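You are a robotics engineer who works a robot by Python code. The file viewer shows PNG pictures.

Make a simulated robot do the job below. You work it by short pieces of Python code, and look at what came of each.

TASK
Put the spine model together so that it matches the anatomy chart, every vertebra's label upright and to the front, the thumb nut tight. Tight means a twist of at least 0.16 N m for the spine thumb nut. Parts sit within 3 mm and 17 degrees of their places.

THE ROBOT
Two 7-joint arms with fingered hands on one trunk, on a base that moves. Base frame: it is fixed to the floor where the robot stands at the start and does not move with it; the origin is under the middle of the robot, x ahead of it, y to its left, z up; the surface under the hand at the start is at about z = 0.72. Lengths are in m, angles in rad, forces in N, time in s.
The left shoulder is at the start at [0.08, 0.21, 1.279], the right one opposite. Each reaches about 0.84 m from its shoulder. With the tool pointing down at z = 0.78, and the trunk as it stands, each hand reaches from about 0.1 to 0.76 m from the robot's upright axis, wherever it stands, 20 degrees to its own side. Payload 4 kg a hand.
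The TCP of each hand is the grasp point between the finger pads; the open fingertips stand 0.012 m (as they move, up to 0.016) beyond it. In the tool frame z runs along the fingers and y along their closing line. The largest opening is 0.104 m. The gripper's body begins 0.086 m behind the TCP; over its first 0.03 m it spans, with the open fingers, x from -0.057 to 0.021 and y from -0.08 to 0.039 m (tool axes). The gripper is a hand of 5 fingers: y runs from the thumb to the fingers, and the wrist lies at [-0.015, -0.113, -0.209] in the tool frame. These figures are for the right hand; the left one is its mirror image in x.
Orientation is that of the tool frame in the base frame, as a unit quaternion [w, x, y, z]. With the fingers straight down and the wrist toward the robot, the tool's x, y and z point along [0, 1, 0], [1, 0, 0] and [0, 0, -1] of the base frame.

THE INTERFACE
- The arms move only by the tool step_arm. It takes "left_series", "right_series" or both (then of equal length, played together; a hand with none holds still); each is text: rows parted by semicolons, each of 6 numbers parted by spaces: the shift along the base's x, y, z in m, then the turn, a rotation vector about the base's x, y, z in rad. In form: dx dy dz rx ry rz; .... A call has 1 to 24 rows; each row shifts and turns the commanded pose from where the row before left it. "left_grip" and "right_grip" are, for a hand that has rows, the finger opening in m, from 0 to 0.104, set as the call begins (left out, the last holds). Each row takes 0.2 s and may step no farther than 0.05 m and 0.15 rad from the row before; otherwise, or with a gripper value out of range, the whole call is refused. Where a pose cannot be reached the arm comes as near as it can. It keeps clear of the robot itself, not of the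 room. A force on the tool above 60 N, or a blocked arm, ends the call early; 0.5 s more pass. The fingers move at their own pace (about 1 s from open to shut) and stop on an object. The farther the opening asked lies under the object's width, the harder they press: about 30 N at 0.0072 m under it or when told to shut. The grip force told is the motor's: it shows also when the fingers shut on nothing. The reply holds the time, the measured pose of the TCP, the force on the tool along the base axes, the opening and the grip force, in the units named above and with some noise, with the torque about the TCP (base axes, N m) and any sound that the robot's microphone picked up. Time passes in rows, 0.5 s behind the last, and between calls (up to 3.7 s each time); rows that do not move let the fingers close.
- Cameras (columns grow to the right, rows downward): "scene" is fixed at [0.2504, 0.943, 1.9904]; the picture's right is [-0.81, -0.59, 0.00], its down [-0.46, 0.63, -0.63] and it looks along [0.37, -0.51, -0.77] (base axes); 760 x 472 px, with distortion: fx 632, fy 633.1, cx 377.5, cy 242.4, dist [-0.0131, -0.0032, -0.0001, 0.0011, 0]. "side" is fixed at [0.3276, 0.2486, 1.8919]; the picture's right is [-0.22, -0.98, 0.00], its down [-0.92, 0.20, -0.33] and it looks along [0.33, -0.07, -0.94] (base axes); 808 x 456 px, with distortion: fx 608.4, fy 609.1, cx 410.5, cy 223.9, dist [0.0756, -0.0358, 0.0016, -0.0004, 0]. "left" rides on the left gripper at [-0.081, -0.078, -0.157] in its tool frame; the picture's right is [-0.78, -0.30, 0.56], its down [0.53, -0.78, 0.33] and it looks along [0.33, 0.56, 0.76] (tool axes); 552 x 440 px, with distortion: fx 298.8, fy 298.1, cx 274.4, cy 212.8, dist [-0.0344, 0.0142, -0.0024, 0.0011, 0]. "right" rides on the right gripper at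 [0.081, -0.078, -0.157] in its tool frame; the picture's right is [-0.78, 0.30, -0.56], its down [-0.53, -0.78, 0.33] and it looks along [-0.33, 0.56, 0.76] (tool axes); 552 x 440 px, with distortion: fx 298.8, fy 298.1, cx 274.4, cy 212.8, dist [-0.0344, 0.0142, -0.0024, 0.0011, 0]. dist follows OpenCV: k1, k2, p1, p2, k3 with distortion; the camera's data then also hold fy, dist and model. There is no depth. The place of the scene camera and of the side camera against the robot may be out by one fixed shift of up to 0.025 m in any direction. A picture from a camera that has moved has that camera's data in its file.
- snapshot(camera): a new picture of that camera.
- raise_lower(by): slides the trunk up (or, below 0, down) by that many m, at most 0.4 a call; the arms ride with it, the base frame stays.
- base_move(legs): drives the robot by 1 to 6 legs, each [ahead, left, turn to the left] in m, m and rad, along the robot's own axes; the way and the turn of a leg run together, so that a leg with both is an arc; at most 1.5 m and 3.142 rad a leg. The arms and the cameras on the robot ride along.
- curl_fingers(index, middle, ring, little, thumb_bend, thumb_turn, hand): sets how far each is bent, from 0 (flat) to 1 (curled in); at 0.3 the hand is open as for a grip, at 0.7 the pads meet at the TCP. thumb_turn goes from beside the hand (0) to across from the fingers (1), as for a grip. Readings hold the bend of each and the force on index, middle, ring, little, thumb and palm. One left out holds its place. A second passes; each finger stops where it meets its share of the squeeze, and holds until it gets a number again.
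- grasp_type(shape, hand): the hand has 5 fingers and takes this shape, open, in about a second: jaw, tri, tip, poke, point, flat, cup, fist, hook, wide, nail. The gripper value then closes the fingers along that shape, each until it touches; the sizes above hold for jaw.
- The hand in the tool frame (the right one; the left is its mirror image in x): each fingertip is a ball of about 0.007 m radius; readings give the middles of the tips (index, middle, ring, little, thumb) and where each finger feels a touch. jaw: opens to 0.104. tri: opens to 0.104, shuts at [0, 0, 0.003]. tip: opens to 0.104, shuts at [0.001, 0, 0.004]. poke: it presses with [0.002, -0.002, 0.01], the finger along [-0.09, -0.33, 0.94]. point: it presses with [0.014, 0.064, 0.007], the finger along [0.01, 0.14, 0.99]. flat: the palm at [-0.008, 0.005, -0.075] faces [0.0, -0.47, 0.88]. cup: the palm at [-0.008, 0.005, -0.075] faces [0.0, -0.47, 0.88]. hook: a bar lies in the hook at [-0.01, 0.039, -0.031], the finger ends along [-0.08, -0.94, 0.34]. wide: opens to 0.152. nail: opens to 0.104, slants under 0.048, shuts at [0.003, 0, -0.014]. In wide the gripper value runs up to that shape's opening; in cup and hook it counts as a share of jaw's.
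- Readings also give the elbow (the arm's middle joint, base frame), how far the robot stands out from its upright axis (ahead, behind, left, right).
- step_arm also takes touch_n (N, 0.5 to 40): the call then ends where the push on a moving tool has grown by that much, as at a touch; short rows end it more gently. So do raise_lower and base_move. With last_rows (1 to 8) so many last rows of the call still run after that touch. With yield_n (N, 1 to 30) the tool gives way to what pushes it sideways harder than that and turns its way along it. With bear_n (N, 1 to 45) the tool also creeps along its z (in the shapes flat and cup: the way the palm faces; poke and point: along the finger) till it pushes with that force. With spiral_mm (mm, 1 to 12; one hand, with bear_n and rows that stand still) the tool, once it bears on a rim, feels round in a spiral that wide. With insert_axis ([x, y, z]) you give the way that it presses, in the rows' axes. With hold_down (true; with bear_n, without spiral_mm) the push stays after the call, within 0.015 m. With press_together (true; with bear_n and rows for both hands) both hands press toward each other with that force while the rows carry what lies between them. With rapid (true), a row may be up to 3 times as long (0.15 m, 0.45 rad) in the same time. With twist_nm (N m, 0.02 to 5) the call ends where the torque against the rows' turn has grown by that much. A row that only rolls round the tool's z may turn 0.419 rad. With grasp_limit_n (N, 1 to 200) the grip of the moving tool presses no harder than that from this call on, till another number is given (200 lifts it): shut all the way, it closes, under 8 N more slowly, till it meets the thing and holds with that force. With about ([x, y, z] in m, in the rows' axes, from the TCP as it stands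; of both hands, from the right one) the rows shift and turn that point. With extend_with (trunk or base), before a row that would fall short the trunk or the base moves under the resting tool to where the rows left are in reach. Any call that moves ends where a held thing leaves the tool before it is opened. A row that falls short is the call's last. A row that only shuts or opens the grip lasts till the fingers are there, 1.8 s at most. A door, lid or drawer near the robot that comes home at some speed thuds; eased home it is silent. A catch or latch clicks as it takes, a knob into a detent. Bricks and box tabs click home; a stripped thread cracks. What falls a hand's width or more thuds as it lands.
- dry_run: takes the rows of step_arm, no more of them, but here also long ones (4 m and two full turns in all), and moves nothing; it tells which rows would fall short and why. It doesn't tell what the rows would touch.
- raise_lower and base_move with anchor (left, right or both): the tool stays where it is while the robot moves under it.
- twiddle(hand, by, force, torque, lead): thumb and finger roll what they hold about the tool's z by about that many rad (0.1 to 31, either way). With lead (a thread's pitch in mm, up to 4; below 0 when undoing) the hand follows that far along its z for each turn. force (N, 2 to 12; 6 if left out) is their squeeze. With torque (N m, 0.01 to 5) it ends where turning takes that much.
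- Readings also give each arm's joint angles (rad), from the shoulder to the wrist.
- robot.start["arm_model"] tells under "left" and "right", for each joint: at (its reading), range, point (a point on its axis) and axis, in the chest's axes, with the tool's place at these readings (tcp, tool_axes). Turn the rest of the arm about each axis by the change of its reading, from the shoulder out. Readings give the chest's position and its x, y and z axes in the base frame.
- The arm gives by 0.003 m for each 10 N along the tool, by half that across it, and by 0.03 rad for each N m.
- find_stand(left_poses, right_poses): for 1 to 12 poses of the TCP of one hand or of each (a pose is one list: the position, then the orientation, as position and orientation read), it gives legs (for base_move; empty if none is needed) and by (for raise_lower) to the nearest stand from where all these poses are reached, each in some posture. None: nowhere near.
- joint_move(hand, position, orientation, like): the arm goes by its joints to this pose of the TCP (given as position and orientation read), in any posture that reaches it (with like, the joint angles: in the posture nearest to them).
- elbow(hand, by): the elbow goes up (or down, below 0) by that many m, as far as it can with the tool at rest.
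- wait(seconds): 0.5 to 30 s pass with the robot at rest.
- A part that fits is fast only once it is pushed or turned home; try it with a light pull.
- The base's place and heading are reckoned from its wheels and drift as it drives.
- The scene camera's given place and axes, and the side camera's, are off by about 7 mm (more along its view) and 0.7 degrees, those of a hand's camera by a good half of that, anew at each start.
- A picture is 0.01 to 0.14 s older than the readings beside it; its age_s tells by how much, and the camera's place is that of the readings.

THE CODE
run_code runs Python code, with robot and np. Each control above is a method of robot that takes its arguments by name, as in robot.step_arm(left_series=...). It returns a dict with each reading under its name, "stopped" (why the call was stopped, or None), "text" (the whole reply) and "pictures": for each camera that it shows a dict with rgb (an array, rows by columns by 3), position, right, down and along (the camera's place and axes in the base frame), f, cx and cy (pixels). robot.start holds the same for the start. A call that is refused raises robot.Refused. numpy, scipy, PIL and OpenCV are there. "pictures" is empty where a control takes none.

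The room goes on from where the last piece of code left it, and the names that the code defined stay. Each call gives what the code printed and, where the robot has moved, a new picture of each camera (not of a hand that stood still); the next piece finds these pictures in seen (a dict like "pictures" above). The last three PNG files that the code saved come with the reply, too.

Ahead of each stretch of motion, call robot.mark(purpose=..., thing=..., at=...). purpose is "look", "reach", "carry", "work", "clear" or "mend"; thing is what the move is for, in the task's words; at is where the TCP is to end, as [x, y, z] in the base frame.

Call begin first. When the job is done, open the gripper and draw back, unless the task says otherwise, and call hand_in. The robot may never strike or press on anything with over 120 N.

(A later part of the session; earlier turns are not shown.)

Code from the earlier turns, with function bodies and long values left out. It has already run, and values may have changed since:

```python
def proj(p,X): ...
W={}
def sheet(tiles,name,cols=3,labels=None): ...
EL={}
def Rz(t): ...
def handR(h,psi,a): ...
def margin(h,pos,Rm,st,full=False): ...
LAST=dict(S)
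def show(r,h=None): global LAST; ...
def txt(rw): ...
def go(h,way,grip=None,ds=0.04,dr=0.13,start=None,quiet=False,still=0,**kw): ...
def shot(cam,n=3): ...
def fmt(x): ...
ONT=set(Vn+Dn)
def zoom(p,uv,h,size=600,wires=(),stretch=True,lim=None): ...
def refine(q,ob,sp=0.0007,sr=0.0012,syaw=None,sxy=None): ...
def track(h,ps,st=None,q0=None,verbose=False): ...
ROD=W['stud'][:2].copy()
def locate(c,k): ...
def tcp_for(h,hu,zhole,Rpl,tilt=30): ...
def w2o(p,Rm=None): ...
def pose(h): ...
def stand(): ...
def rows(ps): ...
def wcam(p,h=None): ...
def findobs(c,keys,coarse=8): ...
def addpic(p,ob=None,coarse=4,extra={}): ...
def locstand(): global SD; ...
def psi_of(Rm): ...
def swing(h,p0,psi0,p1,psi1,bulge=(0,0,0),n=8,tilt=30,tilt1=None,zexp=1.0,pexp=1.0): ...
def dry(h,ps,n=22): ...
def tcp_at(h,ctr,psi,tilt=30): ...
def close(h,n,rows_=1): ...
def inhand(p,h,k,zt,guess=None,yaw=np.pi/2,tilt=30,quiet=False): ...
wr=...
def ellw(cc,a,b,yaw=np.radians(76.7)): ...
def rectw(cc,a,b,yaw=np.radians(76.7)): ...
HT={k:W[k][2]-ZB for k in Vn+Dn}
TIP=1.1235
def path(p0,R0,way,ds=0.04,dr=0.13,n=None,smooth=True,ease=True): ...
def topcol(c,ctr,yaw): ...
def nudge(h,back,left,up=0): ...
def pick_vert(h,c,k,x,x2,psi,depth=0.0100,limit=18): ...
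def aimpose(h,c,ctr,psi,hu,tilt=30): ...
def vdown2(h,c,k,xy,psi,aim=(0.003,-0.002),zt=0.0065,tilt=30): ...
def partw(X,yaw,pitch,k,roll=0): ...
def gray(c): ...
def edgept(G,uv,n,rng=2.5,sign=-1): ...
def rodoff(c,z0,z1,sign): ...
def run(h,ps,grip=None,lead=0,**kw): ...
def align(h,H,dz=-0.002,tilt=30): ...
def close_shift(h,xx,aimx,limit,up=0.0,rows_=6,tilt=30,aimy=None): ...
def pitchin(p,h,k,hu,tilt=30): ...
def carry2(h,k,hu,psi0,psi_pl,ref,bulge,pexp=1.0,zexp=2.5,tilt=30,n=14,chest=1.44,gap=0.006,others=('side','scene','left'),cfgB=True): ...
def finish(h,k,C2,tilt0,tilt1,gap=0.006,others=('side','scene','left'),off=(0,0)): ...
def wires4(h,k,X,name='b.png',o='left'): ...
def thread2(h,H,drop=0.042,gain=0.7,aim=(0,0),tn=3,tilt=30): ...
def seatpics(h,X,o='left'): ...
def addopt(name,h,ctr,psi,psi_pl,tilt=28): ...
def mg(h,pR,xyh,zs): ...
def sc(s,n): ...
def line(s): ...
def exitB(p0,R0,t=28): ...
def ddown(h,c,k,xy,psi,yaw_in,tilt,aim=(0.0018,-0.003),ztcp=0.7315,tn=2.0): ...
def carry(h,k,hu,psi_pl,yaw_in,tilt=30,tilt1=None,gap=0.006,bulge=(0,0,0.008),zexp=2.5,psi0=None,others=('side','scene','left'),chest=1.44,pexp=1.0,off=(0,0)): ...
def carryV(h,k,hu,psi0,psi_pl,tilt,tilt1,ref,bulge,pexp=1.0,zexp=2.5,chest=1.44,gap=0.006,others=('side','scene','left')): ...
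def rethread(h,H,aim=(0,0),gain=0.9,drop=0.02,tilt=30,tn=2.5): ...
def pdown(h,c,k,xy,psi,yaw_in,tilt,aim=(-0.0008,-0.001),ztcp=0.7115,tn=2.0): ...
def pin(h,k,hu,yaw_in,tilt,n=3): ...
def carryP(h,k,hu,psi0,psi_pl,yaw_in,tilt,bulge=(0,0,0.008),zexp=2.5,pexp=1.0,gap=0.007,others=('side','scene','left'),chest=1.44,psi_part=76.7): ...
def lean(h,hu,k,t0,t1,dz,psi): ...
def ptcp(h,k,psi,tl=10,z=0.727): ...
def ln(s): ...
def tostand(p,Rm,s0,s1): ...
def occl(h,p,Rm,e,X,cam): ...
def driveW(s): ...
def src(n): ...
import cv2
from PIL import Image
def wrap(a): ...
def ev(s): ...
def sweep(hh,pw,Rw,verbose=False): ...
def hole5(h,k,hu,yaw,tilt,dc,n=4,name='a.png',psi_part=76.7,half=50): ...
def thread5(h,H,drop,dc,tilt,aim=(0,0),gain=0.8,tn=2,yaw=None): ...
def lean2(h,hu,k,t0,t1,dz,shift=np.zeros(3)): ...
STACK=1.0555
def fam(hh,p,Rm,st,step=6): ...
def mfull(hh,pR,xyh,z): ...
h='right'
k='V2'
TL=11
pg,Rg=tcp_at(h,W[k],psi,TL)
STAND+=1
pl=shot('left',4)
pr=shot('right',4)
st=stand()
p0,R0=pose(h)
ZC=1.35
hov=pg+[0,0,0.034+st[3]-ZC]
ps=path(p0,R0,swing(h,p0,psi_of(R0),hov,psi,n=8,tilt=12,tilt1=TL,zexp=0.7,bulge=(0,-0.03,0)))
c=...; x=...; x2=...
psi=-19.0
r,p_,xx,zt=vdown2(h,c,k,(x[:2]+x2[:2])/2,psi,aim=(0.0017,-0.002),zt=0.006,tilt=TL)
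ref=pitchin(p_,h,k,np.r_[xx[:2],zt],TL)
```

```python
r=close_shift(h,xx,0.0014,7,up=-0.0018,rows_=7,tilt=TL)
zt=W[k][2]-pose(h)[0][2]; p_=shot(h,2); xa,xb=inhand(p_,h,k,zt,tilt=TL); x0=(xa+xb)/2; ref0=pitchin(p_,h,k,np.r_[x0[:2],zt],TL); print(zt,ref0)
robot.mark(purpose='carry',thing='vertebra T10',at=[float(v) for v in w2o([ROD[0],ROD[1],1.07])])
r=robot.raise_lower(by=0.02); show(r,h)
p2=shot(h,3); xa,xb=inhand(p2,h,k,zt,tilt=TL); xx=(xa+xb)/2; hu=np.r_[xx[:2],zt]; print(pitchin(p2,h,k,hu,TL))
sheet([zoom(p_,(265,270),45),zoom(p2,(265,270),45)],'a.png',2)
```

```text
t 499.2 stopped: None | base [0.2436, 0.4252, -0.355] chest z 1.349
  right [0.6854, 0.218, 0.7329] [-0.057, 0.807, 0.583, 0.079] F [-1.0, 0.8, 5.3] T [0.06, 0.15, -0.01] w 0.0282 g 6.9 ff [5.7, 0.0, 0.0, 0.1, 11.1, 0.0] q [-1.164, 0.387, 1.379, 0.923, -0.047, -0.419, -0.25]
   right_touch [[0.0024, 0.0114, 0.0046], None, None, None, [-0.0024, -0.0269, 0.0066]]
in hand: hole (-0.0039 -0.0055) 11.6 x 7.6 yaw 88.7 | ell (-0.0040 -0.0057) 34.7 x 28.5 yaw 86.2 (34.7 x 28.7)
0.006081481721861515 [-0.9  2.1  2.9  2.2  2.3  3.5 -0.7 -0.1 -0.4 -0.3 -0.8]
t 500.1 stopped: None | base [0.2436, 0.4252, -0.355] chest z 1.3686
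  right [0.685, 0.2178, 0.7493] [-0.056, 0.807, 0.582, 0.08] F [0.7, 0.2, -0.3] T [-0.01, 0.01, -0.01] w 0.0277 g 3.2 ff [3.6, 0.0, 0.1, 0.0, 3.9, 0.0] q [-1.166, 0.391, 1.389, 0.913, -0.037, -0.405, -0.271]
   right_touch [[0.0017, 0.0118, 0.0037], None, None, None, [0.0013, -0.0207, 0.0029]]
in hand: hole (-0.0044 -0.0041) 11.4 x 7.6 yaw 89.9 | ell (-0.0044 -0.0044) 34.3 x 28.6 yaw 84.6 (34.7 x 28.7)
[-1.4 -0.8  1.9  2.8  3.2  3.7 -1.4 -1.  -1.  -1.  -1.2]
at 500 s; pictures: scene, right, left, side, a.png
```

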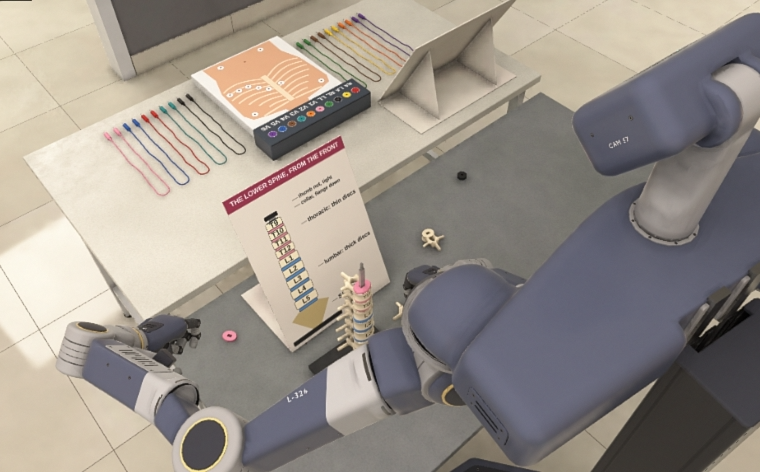

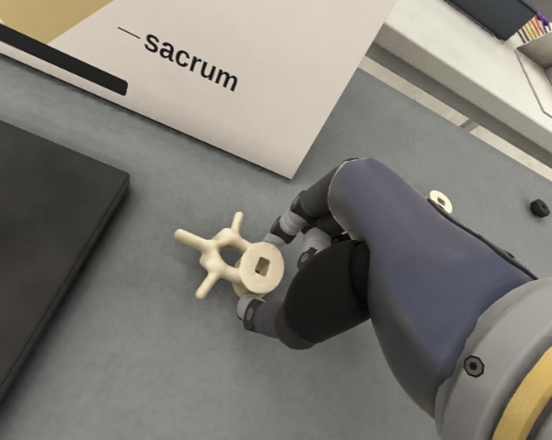

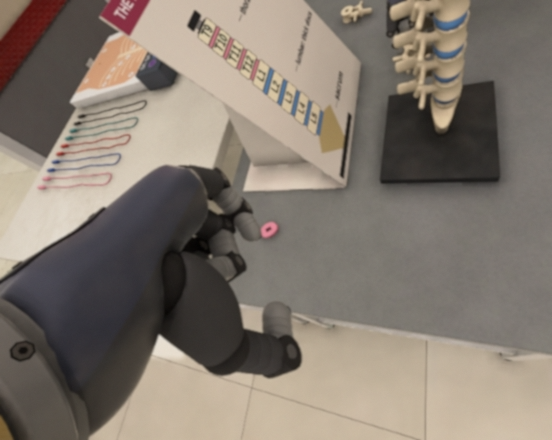

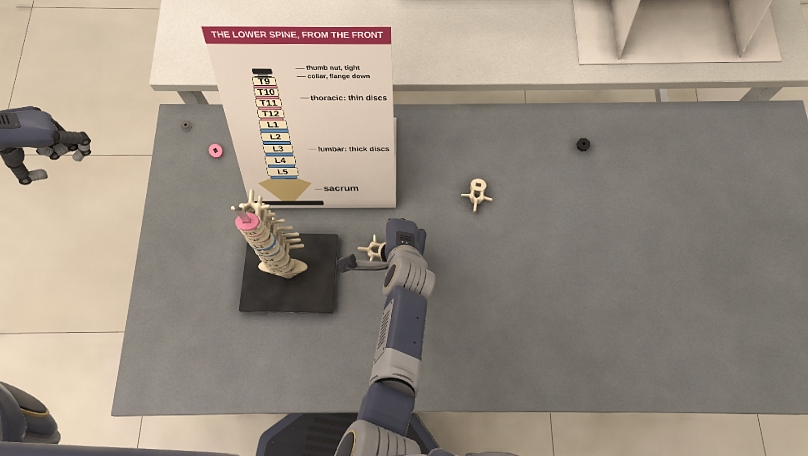

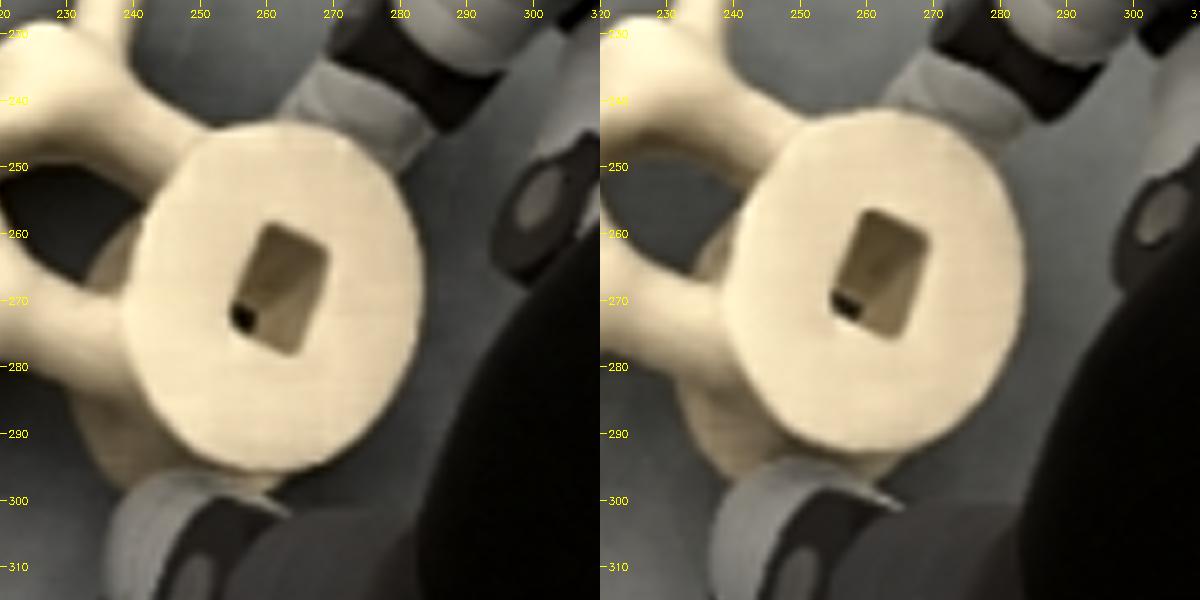

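```python
robot.mark(purpose='mend',thing='vertebra T10',at=[float(v) for v in w2o(pose(h)[0]-[0,0,0.015])])
p,Rm=pose(h)
r=go(h,[(np.r_[p[:2],0.7325],Rm)],ds=0.003,touch_n=1.5)
p,Rm=pose(h); print(p)
Ru=handR(h,90,TL); d=Rm@Ru.T@np.array([xx[0]+0.0011,xx[1]+0.0018,0]); d[2]=0.7348-p[2]
rw=[np.array([0,0,0,0,0,0.])]*2+rows(path(p,Rm,[(p+d,Rz(np.radians(-1.5))@Rm)],ds=0.003))+[np.zeros(6)]
r=robot.step_arm(right_series=txt(rw),right_grip=0.044); show(r,h)
zt=W[k][2]-pose(h)[0][2]; p_=shot(h,3); xa,xb=inhand(p_,h,k,zt,tilt=TL); xx=(xa+xb)/2; ref0=pitchin(p_,h,k,np.r_[xx[:2],zt],TL); print(zt,ref0,r[h+'_fingertips'])
sheet([zoom(p_,(265,270),60)],'a.png',1)
```

```text
t 501.7 stopped: None | base [0.2436, 0.4252, -0.355] chest z 1.3686
  right [0.6861, 0.2179, 0.7316] [-0.057, 0.807, 0.583, 0.08] F [-0.1, -0.4, 0.4] T [0.03, 0.04, -0.01] w 0.0278 g 3.3 ff [3.6, 0.0, 0.1, 0.0, 4.1, 0.1] q [-1.075, 0.398, 1.333, 0.813, -0.003, -0.34, -0.325]
   right_touch [[0.0017, 0.0118, 0.0039], None, None, None, [0.0013, -0.0218, 0.0042]]
[0.6839 0.2155 0.7316]
t 503.9 stopped: None | base [0.2436, 0.4252, -0.355] chest z 1.3686
  right [0.6845, 0.223, 0.7363] [-0.054, 0.814, 0.572, 0.079] F [0.3, 0.3, -0.3] T [0.02, -0.01, -0.02] w 0.0426 g 0.1 ff [0.0, 0.1, 0.0, 0.0, 0.0, 0.0] q [-1.138, 0.41, 1.405, 0.843, -0.077, -0.34, -0.253]
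in hand: hole (-0.0011 -0.0017) 11.5 x 7.5 yaw 88.8 | ell (-0.0012 -0.0019) 34.4 x 28.2 yaw 88.8 (34.7 x 28.7)
0.002681481721861556 [ 1.7  1.2  1.8  2.3  2.7  0.2  0.6 -0.3 -0.3 -0.4 -0.5] [[0.0004, 0.0294, 0.0041], [-0.0092, -0.0038, -0.0471], [-0.025, -0.0069, -0.0549], [-0.0353, -0.0081, -0.0629], [-0.0002, -0.0298, 0.0037]]
at 504 s; pictures: scene, right, side, a.png
```

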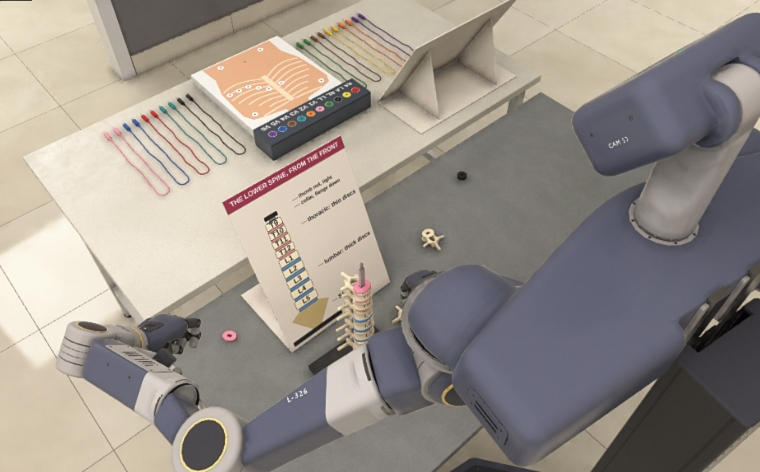

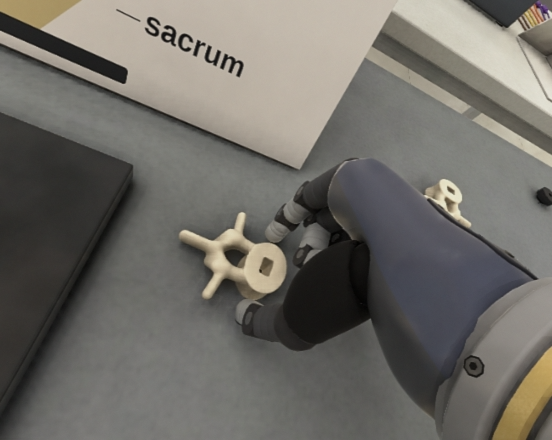

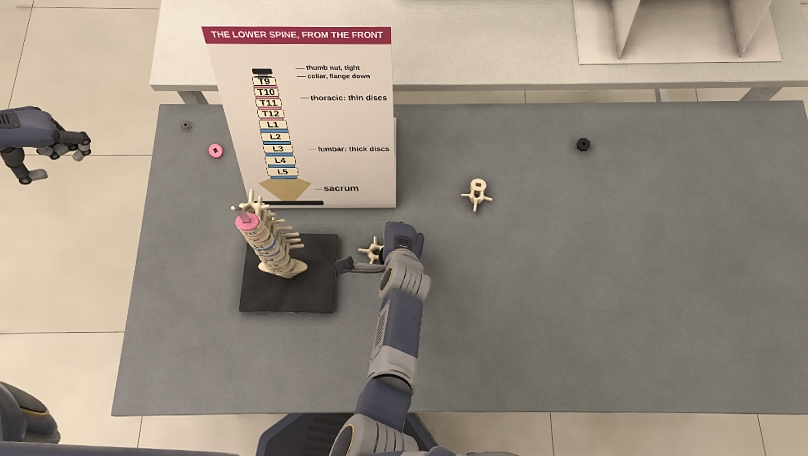

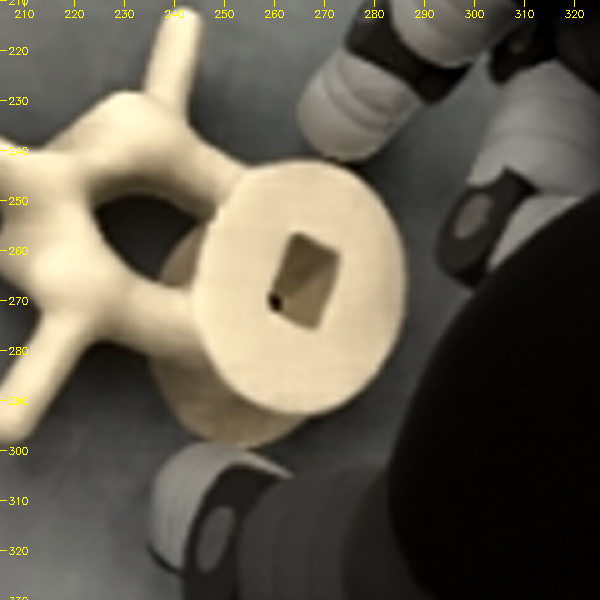

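```python
r=close(h,7,rows_=6)
zt=W[k][2]-pose(h)[0][2]; p_=shot(h,2); xa,xb=inhand(p_,h,k,zt,tilt=TL); x0=(xa+xb)/2; print(zt,pitchin(p_,h,k,np.r_[x0[:2],zt],TL))
robot.mark(purpose='carry',thing='vertebra T10',at=[float(v) for v in w2o([ROD[0],ROD[1],1.07])])
r=robot.raise_lower(by=0.02); show(r,h)
p2=shot(h,3); xa,xb=inhand(p2,h,k,zt,tilt=TL); xx=(xa+xb)/2; hu=np.r_[xx[:2],zt]; print(pitchin(p2,h,k,hu,TL))
sheet([zoom(p_,(265,270),45),zoom(p2,(265,270),45)],'a.png',2)
```

```text
t 506.0 stopped: None | base [0.2436, 0.4252, -0.355] chest z 1.3686
  right [0.6844, 0.2231, 0.7362] [-0.054, 0.814, 0.572, 0.079] F [0.1, -0.3, 0.1] T [-0.02, 0.01, 0.02] w 0.0314 g 6.9 ff [6.2, 0.0, 0.0, 0.0, 6.3, 0.0] q [-1.138, 0.41, 1.405, 0.843, -0.079, -0.34, -0.253]
   right_touch [[0.0009, 0.0162, 0.0038], None, None, None, [0.0017, -0.018, 0.0032]]
in hand: hole (-0.0014 -0.0004) 11.5 x 7.7 yaw 92.8 | ell (-0.0014 -0.0006) 34.5 x 28.6 yaw 89.1 (34.7 x 28.7)
0.002781481721861545 [ 0.2  0.2  2.   2.6  1.3  2.1  1.6 -2.2 -1.4 -1.7 -1.1]
t 507.0 stopped: None | base [0.2436, 0.4252, -0.355] chest z 1.3882
  right [0.6851, 0.2211, 0.755] [-0.054, 0.814, 0.572, 0.079] F [0.4, 0.4, -0.9] T [-0.01, -0.01, 0.02] w 0.0314 g 7.3 ff [6.2, 0.1, 0.0, 0.0, 6.4, 0.0] q [-1.138, 0.412, 1.407, 0.843, -0.079, -0.34, -0.255]
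   right_touch [[0.0014, 0.016, 0.0036], None, None, None, [0.0009, -0.0183, 0.0036]]
in hand: hole (-0.0015 -0.0004) 11.5 x 7.6 yaw 92.5 | ell (-0.0015 -0.0006) 34.5 x 28.6 yaw 89.2 (34.7 x 28.7)
[ 0.7  0.7  0.6  1.7  0.6  1.2  0.5 -1.7 -1.3 -0.7 -1.6]
at 507 s; pictures: scene, right, left, side, a.png
```

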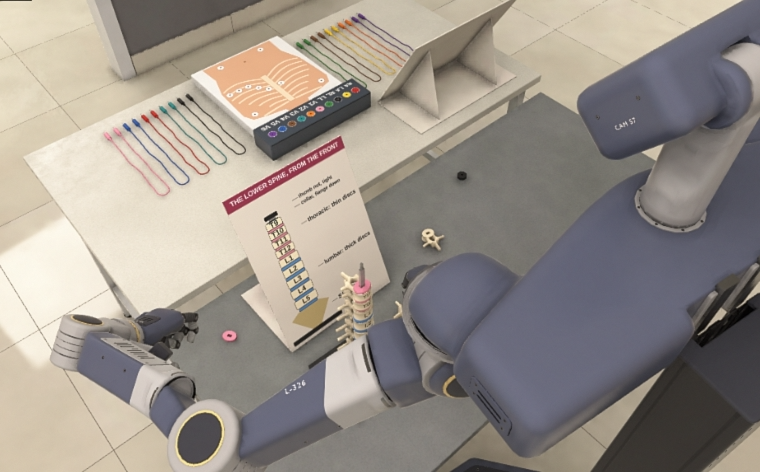

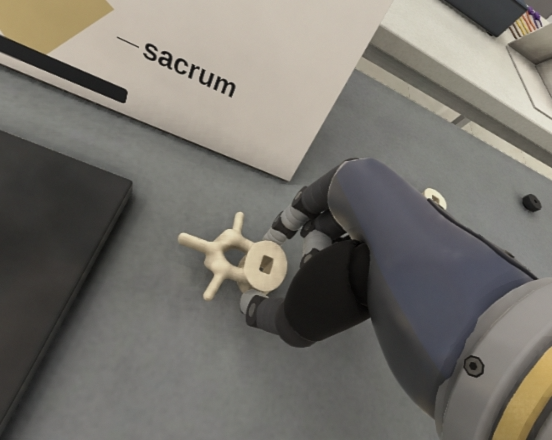

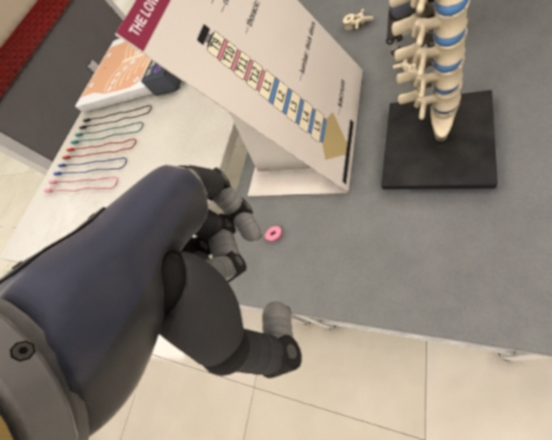

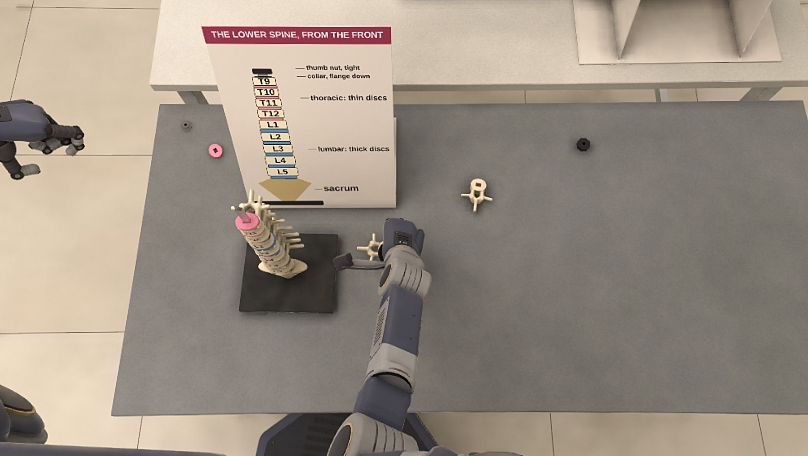

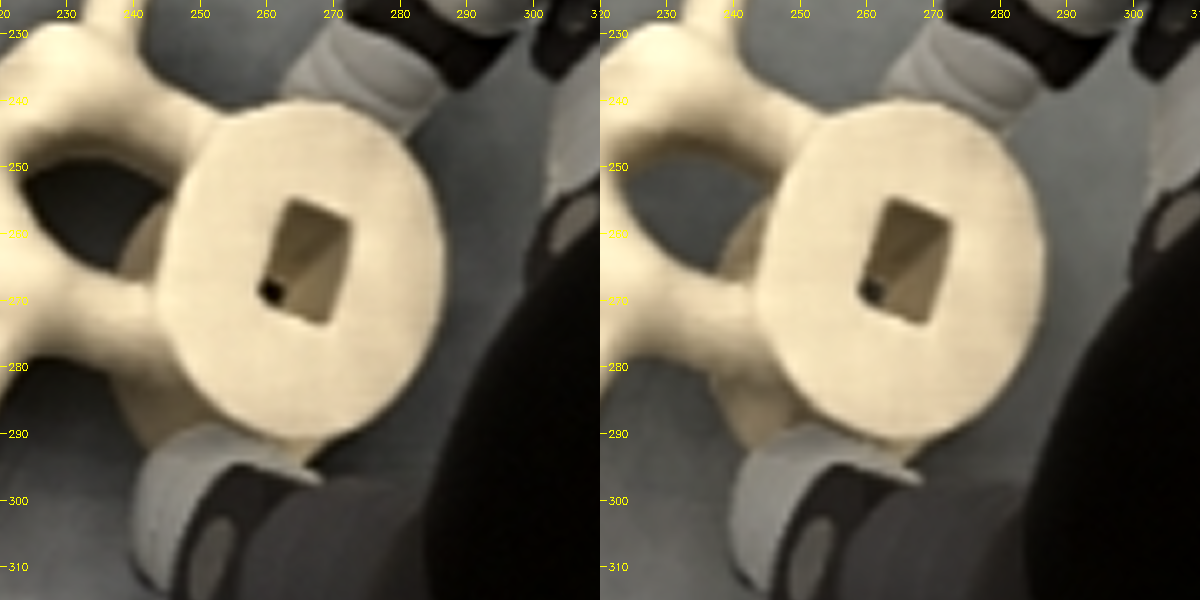

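```python
hu[2]=0.0035; psi=psi_of(pose(h)[1]); print(psi)
st=stand(); st2=(*st[:3],1.44); pa,Ra=pose(h); pa2=pa+[0,0,1.44-st[3]]
pb=tcp_for(h,hu,TIP+0.008+HT[k],handR(h,-104,15),15)
w2=swing(h,pa2,psi,pb,-104,n=12,zexp=2.9,bulge=(0,-0.02,0.01),tilt=TL,tilt1=15,pexp=1.1)
ps=path(pa2,Ra,w2); print(len(ps),track(h,ps[1:],st=st2))
# clearance of the carried part's processes from the stack on the way
Ru=handR(h,90,TL); pts=np.array([[-0.052,0,-0.012],[-0.03,0.032,-0.008],[-0.03,-0.032,-0.008],[0,0,-0.021]])+hu
print(np.round([[ (lambda P:np.hypot(np.linalg.norm(P[:2]-ROD),max(0,P[2]-TIP)))(p+Rm@Ru.T@a) for a in pts] for p,Rm in ps[6:]],3))
print(dry(h,[(p-[0,0,1.44-st[3]],Rm) for p,Rm in ps]))
```

```text
-20.405251933184815
18 ('margin 0.26 jump 0.26', array([-1.51,  1.31,  1.42,  0.86, -1.95, -1.66,  2.19]), 'rod,chart,table', array([0.026, 0.084, 0.098]))
[[0.137 0.176 0.125 0.169]
 [0.135 0.173 0.117 0.161]
 [0.132 0.168 0.108 0.15 ]
 [0.128 0.162 0.099 0.138]
 [0.123 0.152 0.088 0.124]
 [0.115 0.141 0.078 0.108]
 [0.107 0.127 0.069 0.09 ]
 [0.096 0.111 0.061 0.07 ]
 [0.083 0.092 0.053 0.048]
 [0.069 0.07  0.048 0.025]
 [0.06  0.056 0.049 0.011]
 [0.056 0.05  0.05  0.008]]
every row is in reach
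at 507 s; pictures: scene, side
```

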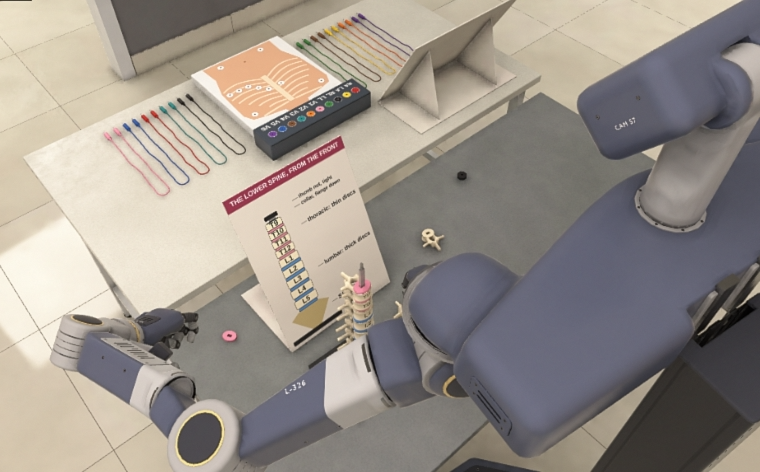

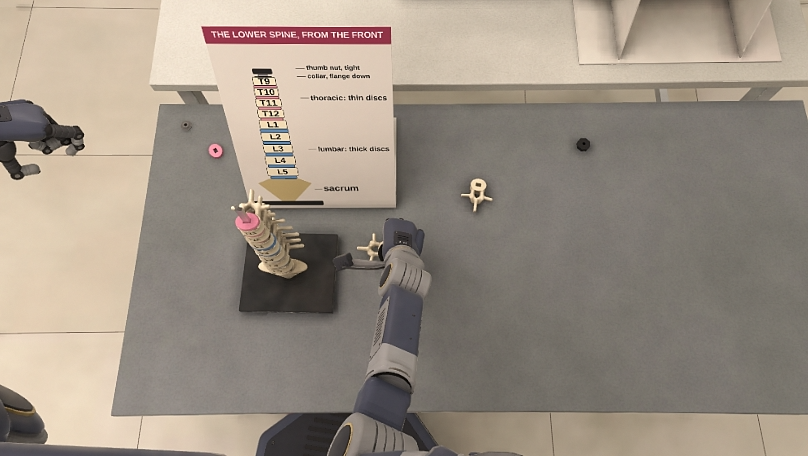

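```python
H=carryV(h,k,hu,psi,-103.3,TL,15,-0.4,(0,-0.02,0.01),pexp=1.1,zexp=2.9,gap=0.008,others=('side','scene'))
TL=15
pr=shot(h,5); c=wcam(pr); ob=findobs(c,ONT,3); c2,d=refine(c,ob); print(ob,d)
w_=wr+[ellw([*ROD,STACK],EL['P1'][2],EL['P1'][3]),rectw([*ROD,STACK],0.0054,0.0034)]
sheet([zoom(c2,(250,290),55),zoom(c2,(250,290),55,wires=w_)],'b.png',2)
```

```text
t 508.2 stopped: None | base [0.2436, 0.4252, -0.355] chest z 1.4408
  right [0.6844, 0.2225, 0.808] [-0.054, 0.814, 0.572, 0.079] F [0.3, 0.4, 0.1] T [-0.02, 0.04, -0.03] w 0.0308 g 7.2 ff [6.1, 0.1, 0.1, 0.0, 6.1, 0.1] q [-1.136, 0.41, 1.401, 0.84, -0.079, -0.337, -0.253]
   right_touch [[0.0009, 0.0161, 0.0043], None, None, None, [0.0005, -0.0181, 0.0026]]
in hand: hole (-0.0018 -0.0007) 11.4 x 7.5 yaw 92.1 | ell (-0.0018 -0.0010) 34.4 x 28.4 yaw 87.9 (34.7 x 28.7)
t 512.4 stopped: None | base [0.2436, 0.4252, -0.355] chest z 1.4397
  right [0.672, 0.4185, 1.1469] [0.019, 0.985, -0.112, 0.13] F [0.1, 0.3, -0.7] T [0.01, 0.04, -0.02] w 0.0306 g 7.1 ff [5.9, 0.0, 0.1, 0.1, 5.9, 0.0] q [-1.543, 1.302, 1.433, 0.904, -1.96, -1.641, 2.173]
   right_touch [[0.0013, 0.0163, 0.004], None, None, None, [0.0014, -0.0179, 0.0029]]
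in hand (-0.0022 -0.0010) 11.6 x 7.9 yaw 91.7 e0.08 | by hand cam: back,left [-2.3 -1. ] z 1.1506 yaw off 1.4 ['V4']
    side [-0.1  2.6] score 0 e9.00
    scene [-0.4  1.4] score 0 e0.19
ALL back,left [-2.3 -1. ] z 1.1506
lower rim to the open side by 1.5499999999999998 [ 0.3 -2.8 -2.6 -1.4  0.7 -0.2  0.9  1.4  3.3  3.5  3.8]
{'V4': (array([181.0427, 147.9565]), 0.3)} [ 0.0003  0.     -0.      0.0001 -0.0005  0.0004]
at 512 s; pictures: scene, right, left, side, a.png, b.png
```

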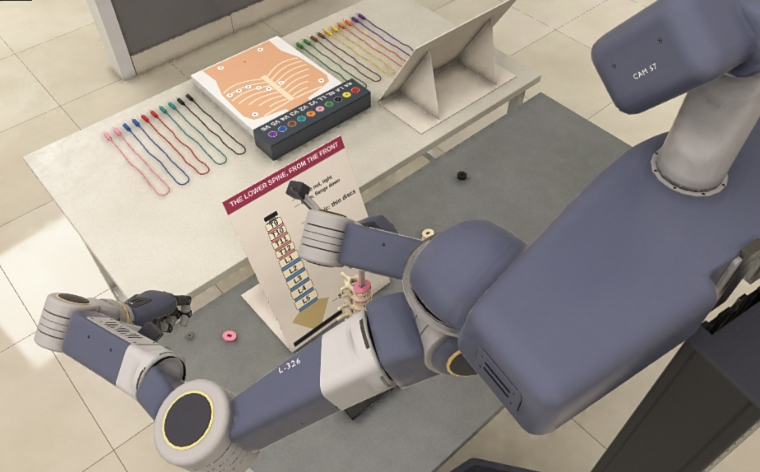

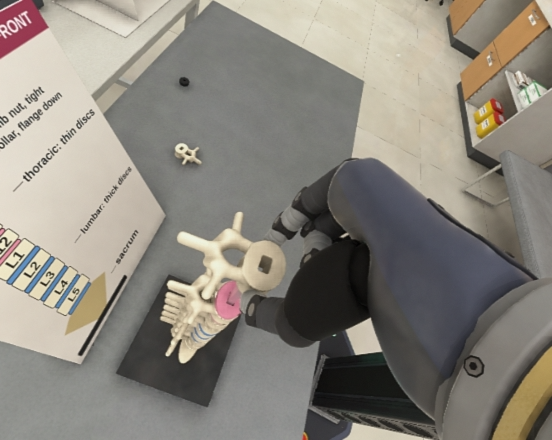

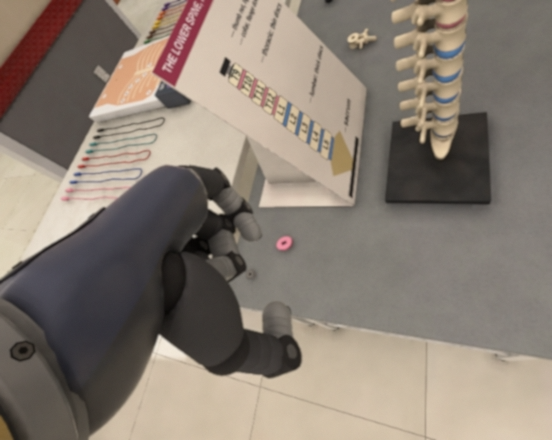

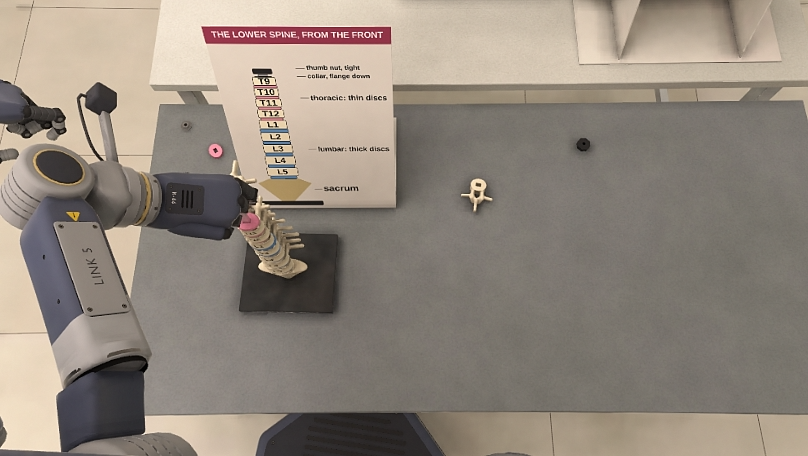

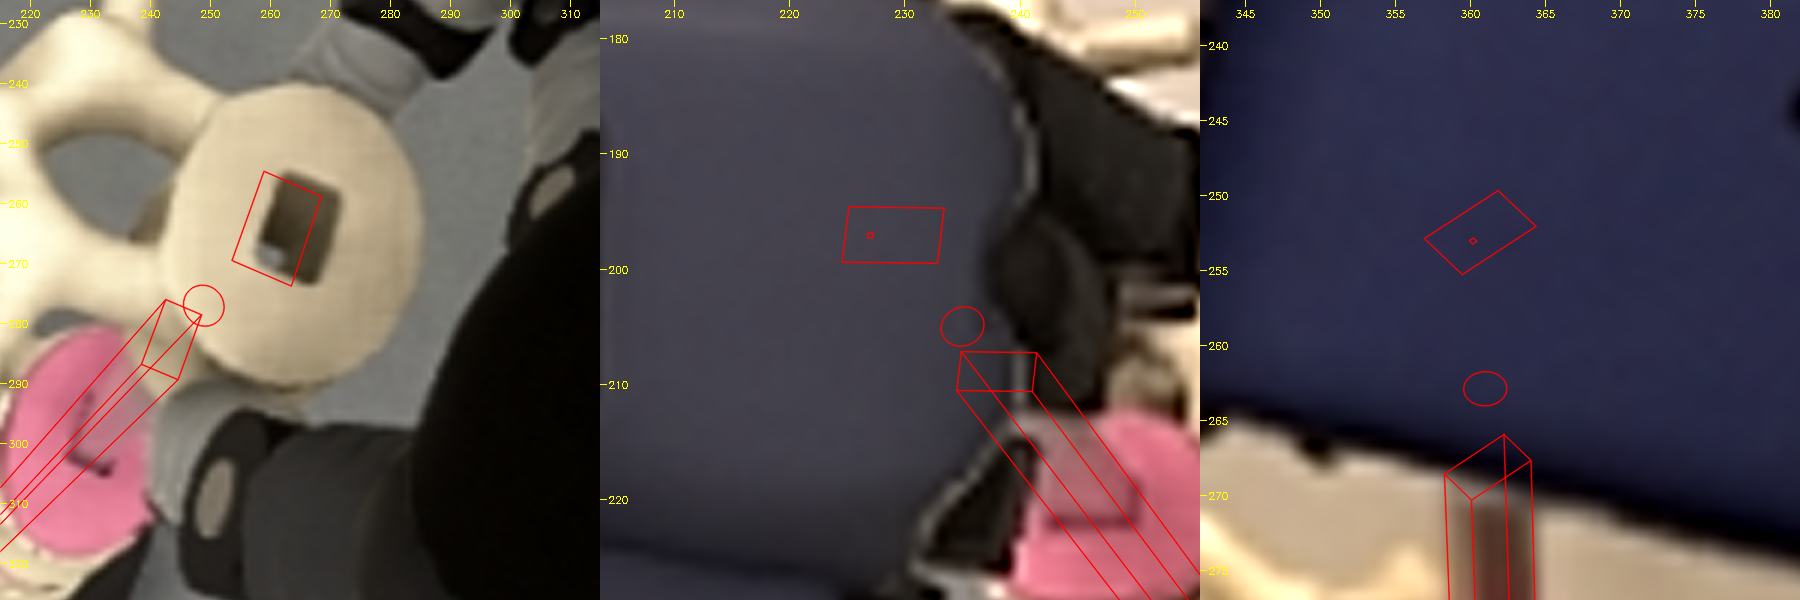

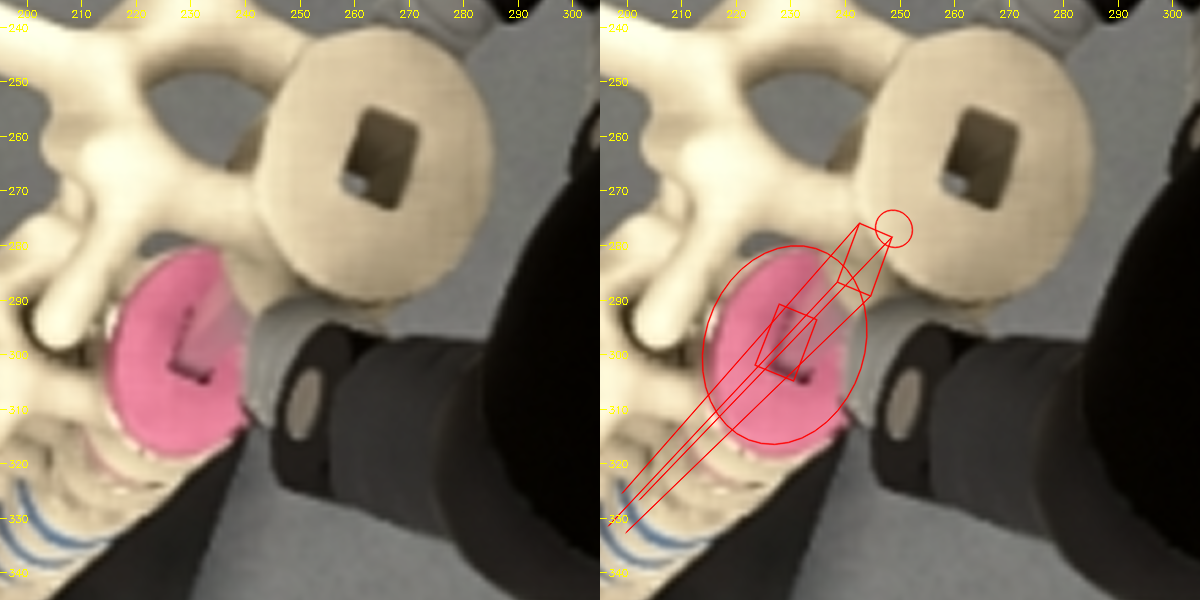

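```python
W['bar']=np.r_[ROD,STACK]
im=pr['rgb']; x0_,y0_=216,280; sub=im[y0_:y0_+36,x0_:x0_+36]; big=cv2.resize(sub,None,fx=22,fy=22,interpolation=cv2.INTER_CUBIC)
ob2=dict(ob); ob2['bar']=(proj(c2,W['bar'])[0]+[2.4,0.1],0.2); ob2['V4']=(ob['V4'][0],0.5)
c3,DC=refine(c,ob2,sp=0.001,sxy=0.003,syaw=0.004); print(DC,proj(c3,W['V4']),ob['V4'],proj(c3,W['nut']))
big2=big.copy()
for w_ in [rectw([*ROD,STACK],0.0045,0.0025)]+[np.array([P,P+[0,0,0.05]]) for P in rectw([*ROD,STACK],0.0045,0.0025)[:4]]:
    uv=(proj(c3,w_)-[x0_,y0_]+0.5)*22; cv2.polylines(big2,[uv.astype(np.int32)],False,(0,0,255),1)
Image.fromarray(np.hstack([big,big2])).save('b.png')
H=hole5(h,k,H['hu'],91,TL,DC)
```

```text
[ 0.0027  0.0001 -0.0002  0.      0.0001 -0.0024] [[181.2631 148.0239]] (array([181.0427, 147.9565]), 0.3) [[184.3298  79.7224]]
in hand (-0.0022 -0.0010) 11.6 x 7.9 yaw 91.9 e0.07 | back,left [-0.2 -0.3] z 1.1504 yaw off 1.4
at 512 s; pictures: b.png, a.png
```

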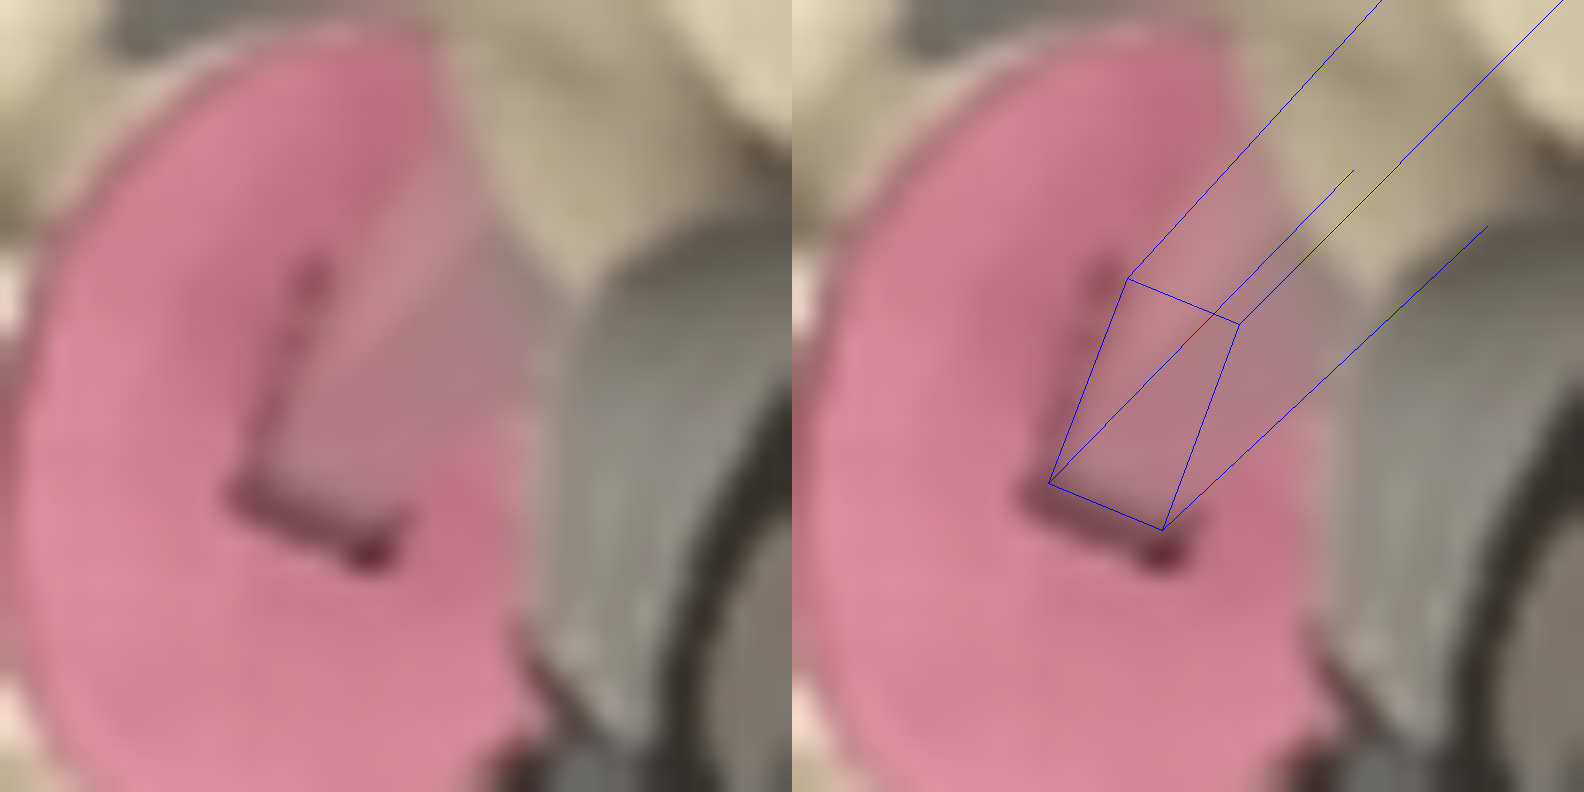

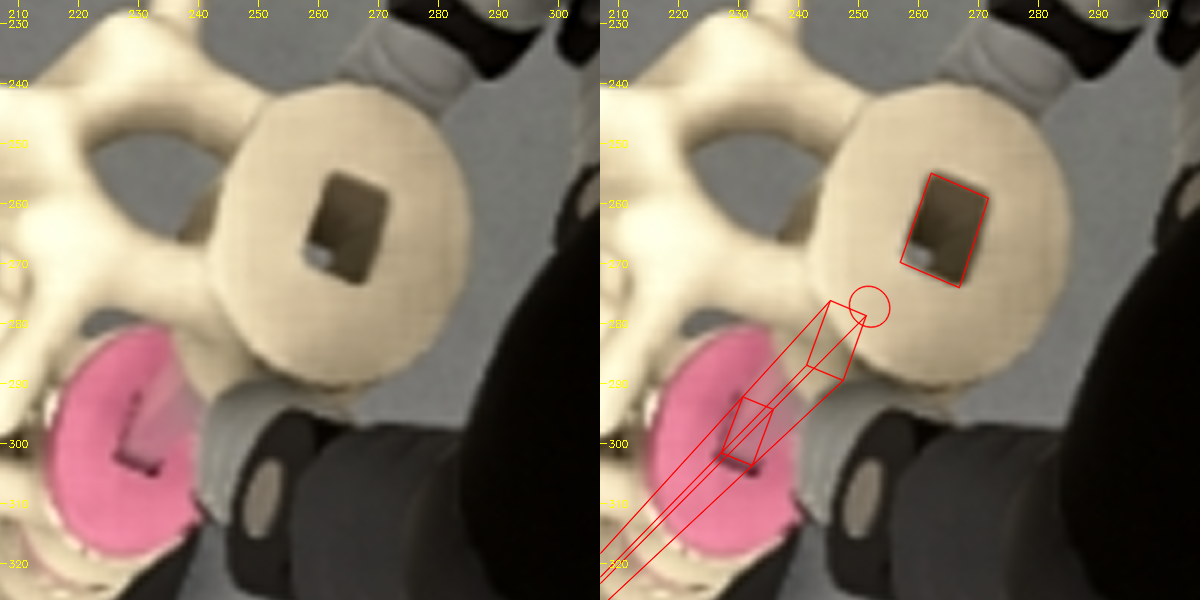

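```python
r,H2=thread5(h,H,0.040,DC,TL,aim=(-0.2,0.1),tn=3)
```

```text
t 514.4 stopped: stopped in row 8 (right hand): the force on the tool changed by as much as was asked; the commanded pose now lies on the row's line, as far along as the tool got | base [0.2436, 0.4252, -0.355] chest z 1.4396
  right [0.6738, 0.4206, 1.1226] [0.019, 0.985, -0.111, 0.129] F [-0.5, 0.8, 0.2] T [0.01, 0.03, -0.02] w 0.0302 g 7.1 ff [6.5, 0.0, 0.1, 0.0, 6.4, 0.0] q [-1.522, 1.26, 1.435, 0.855, -1.927, -1.623, 2.217]
   right_touch [[0.0013, 0.016, 0.0041], None, None, None, [0.0008, -0.018, 0.0037]]
down 0.02429999999999999 [1.3 2.4]
in hand (-0.0017 -0.0011) 11.6 x 7.8 yaw 91.4 e0.05 | back,left [0.9 2.2] z 1.1260 yaw off 1.1
at 514 s; pictures: scene, right, side, a.png
```

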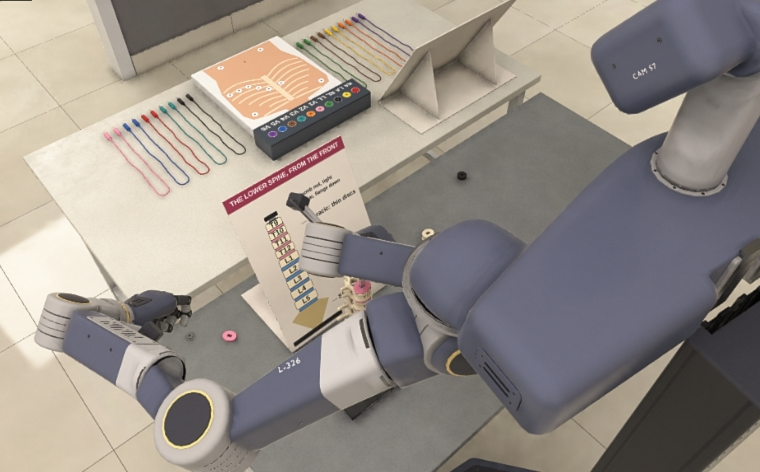

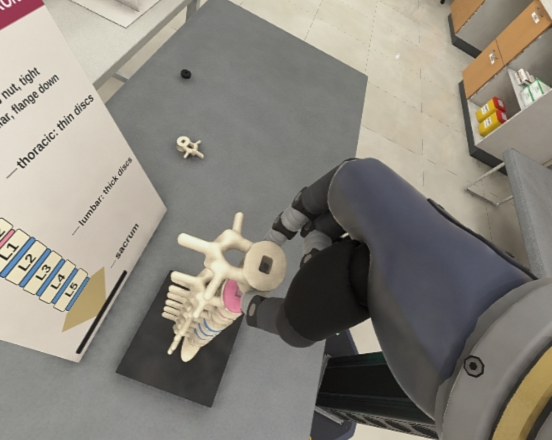

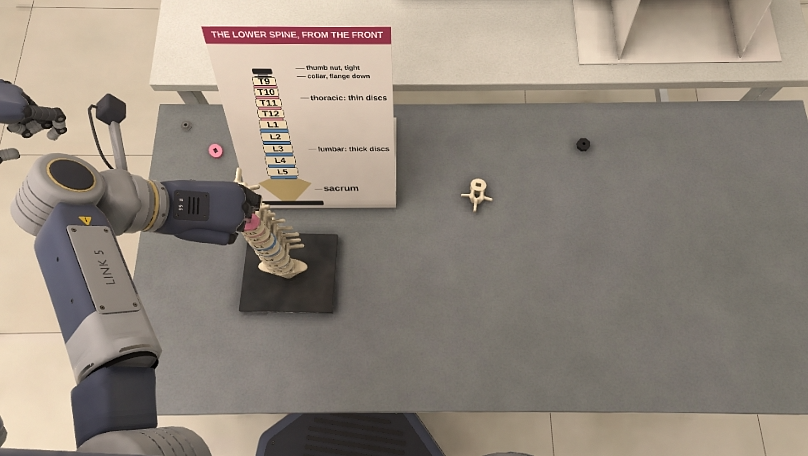

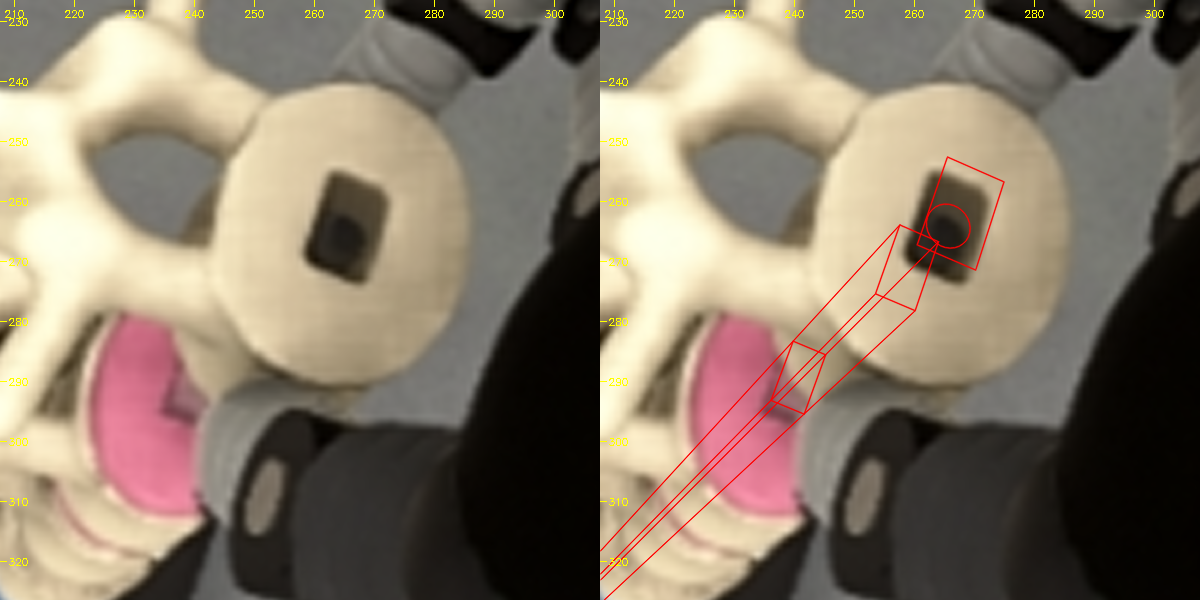

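```python
r=nudge(h,-0.7,-1.6,2.5)
H2=hole5(h,k,H2['hu'],91,TL,DC,half=30)
```

```text
t 515.1 stopped: None | base [0.2436, 0.4252, -0.355] chest z 1.4397
  right [0.6739, 0.4172, 1.125] [0.019, 0.985, -0.112, 0.13] F [-1.2, 0.0, -0.9] T [-0.01, 0.0, -0.01] w 0.0302 g 7.7 ff [6.2, 0.0, 0.1, 0.0, 6.4, 0.0] q [-1.527, 1.26, 1.431, 0.869, -1.927, -1.621, 2.206]
   right_touch [[0.0011, 0.0162, 0.0043], None, None, None, [0.0021, -0.0173, 0.0025]]
in hand (-0.0019 -0.0011) 11.6 x 8.0 yaw 92.6 e0.07 | back,left [ 1.6 -0.8] z 1.1285 yaw off 2.2
at 515 s; pictures: scene, side, a.png
```

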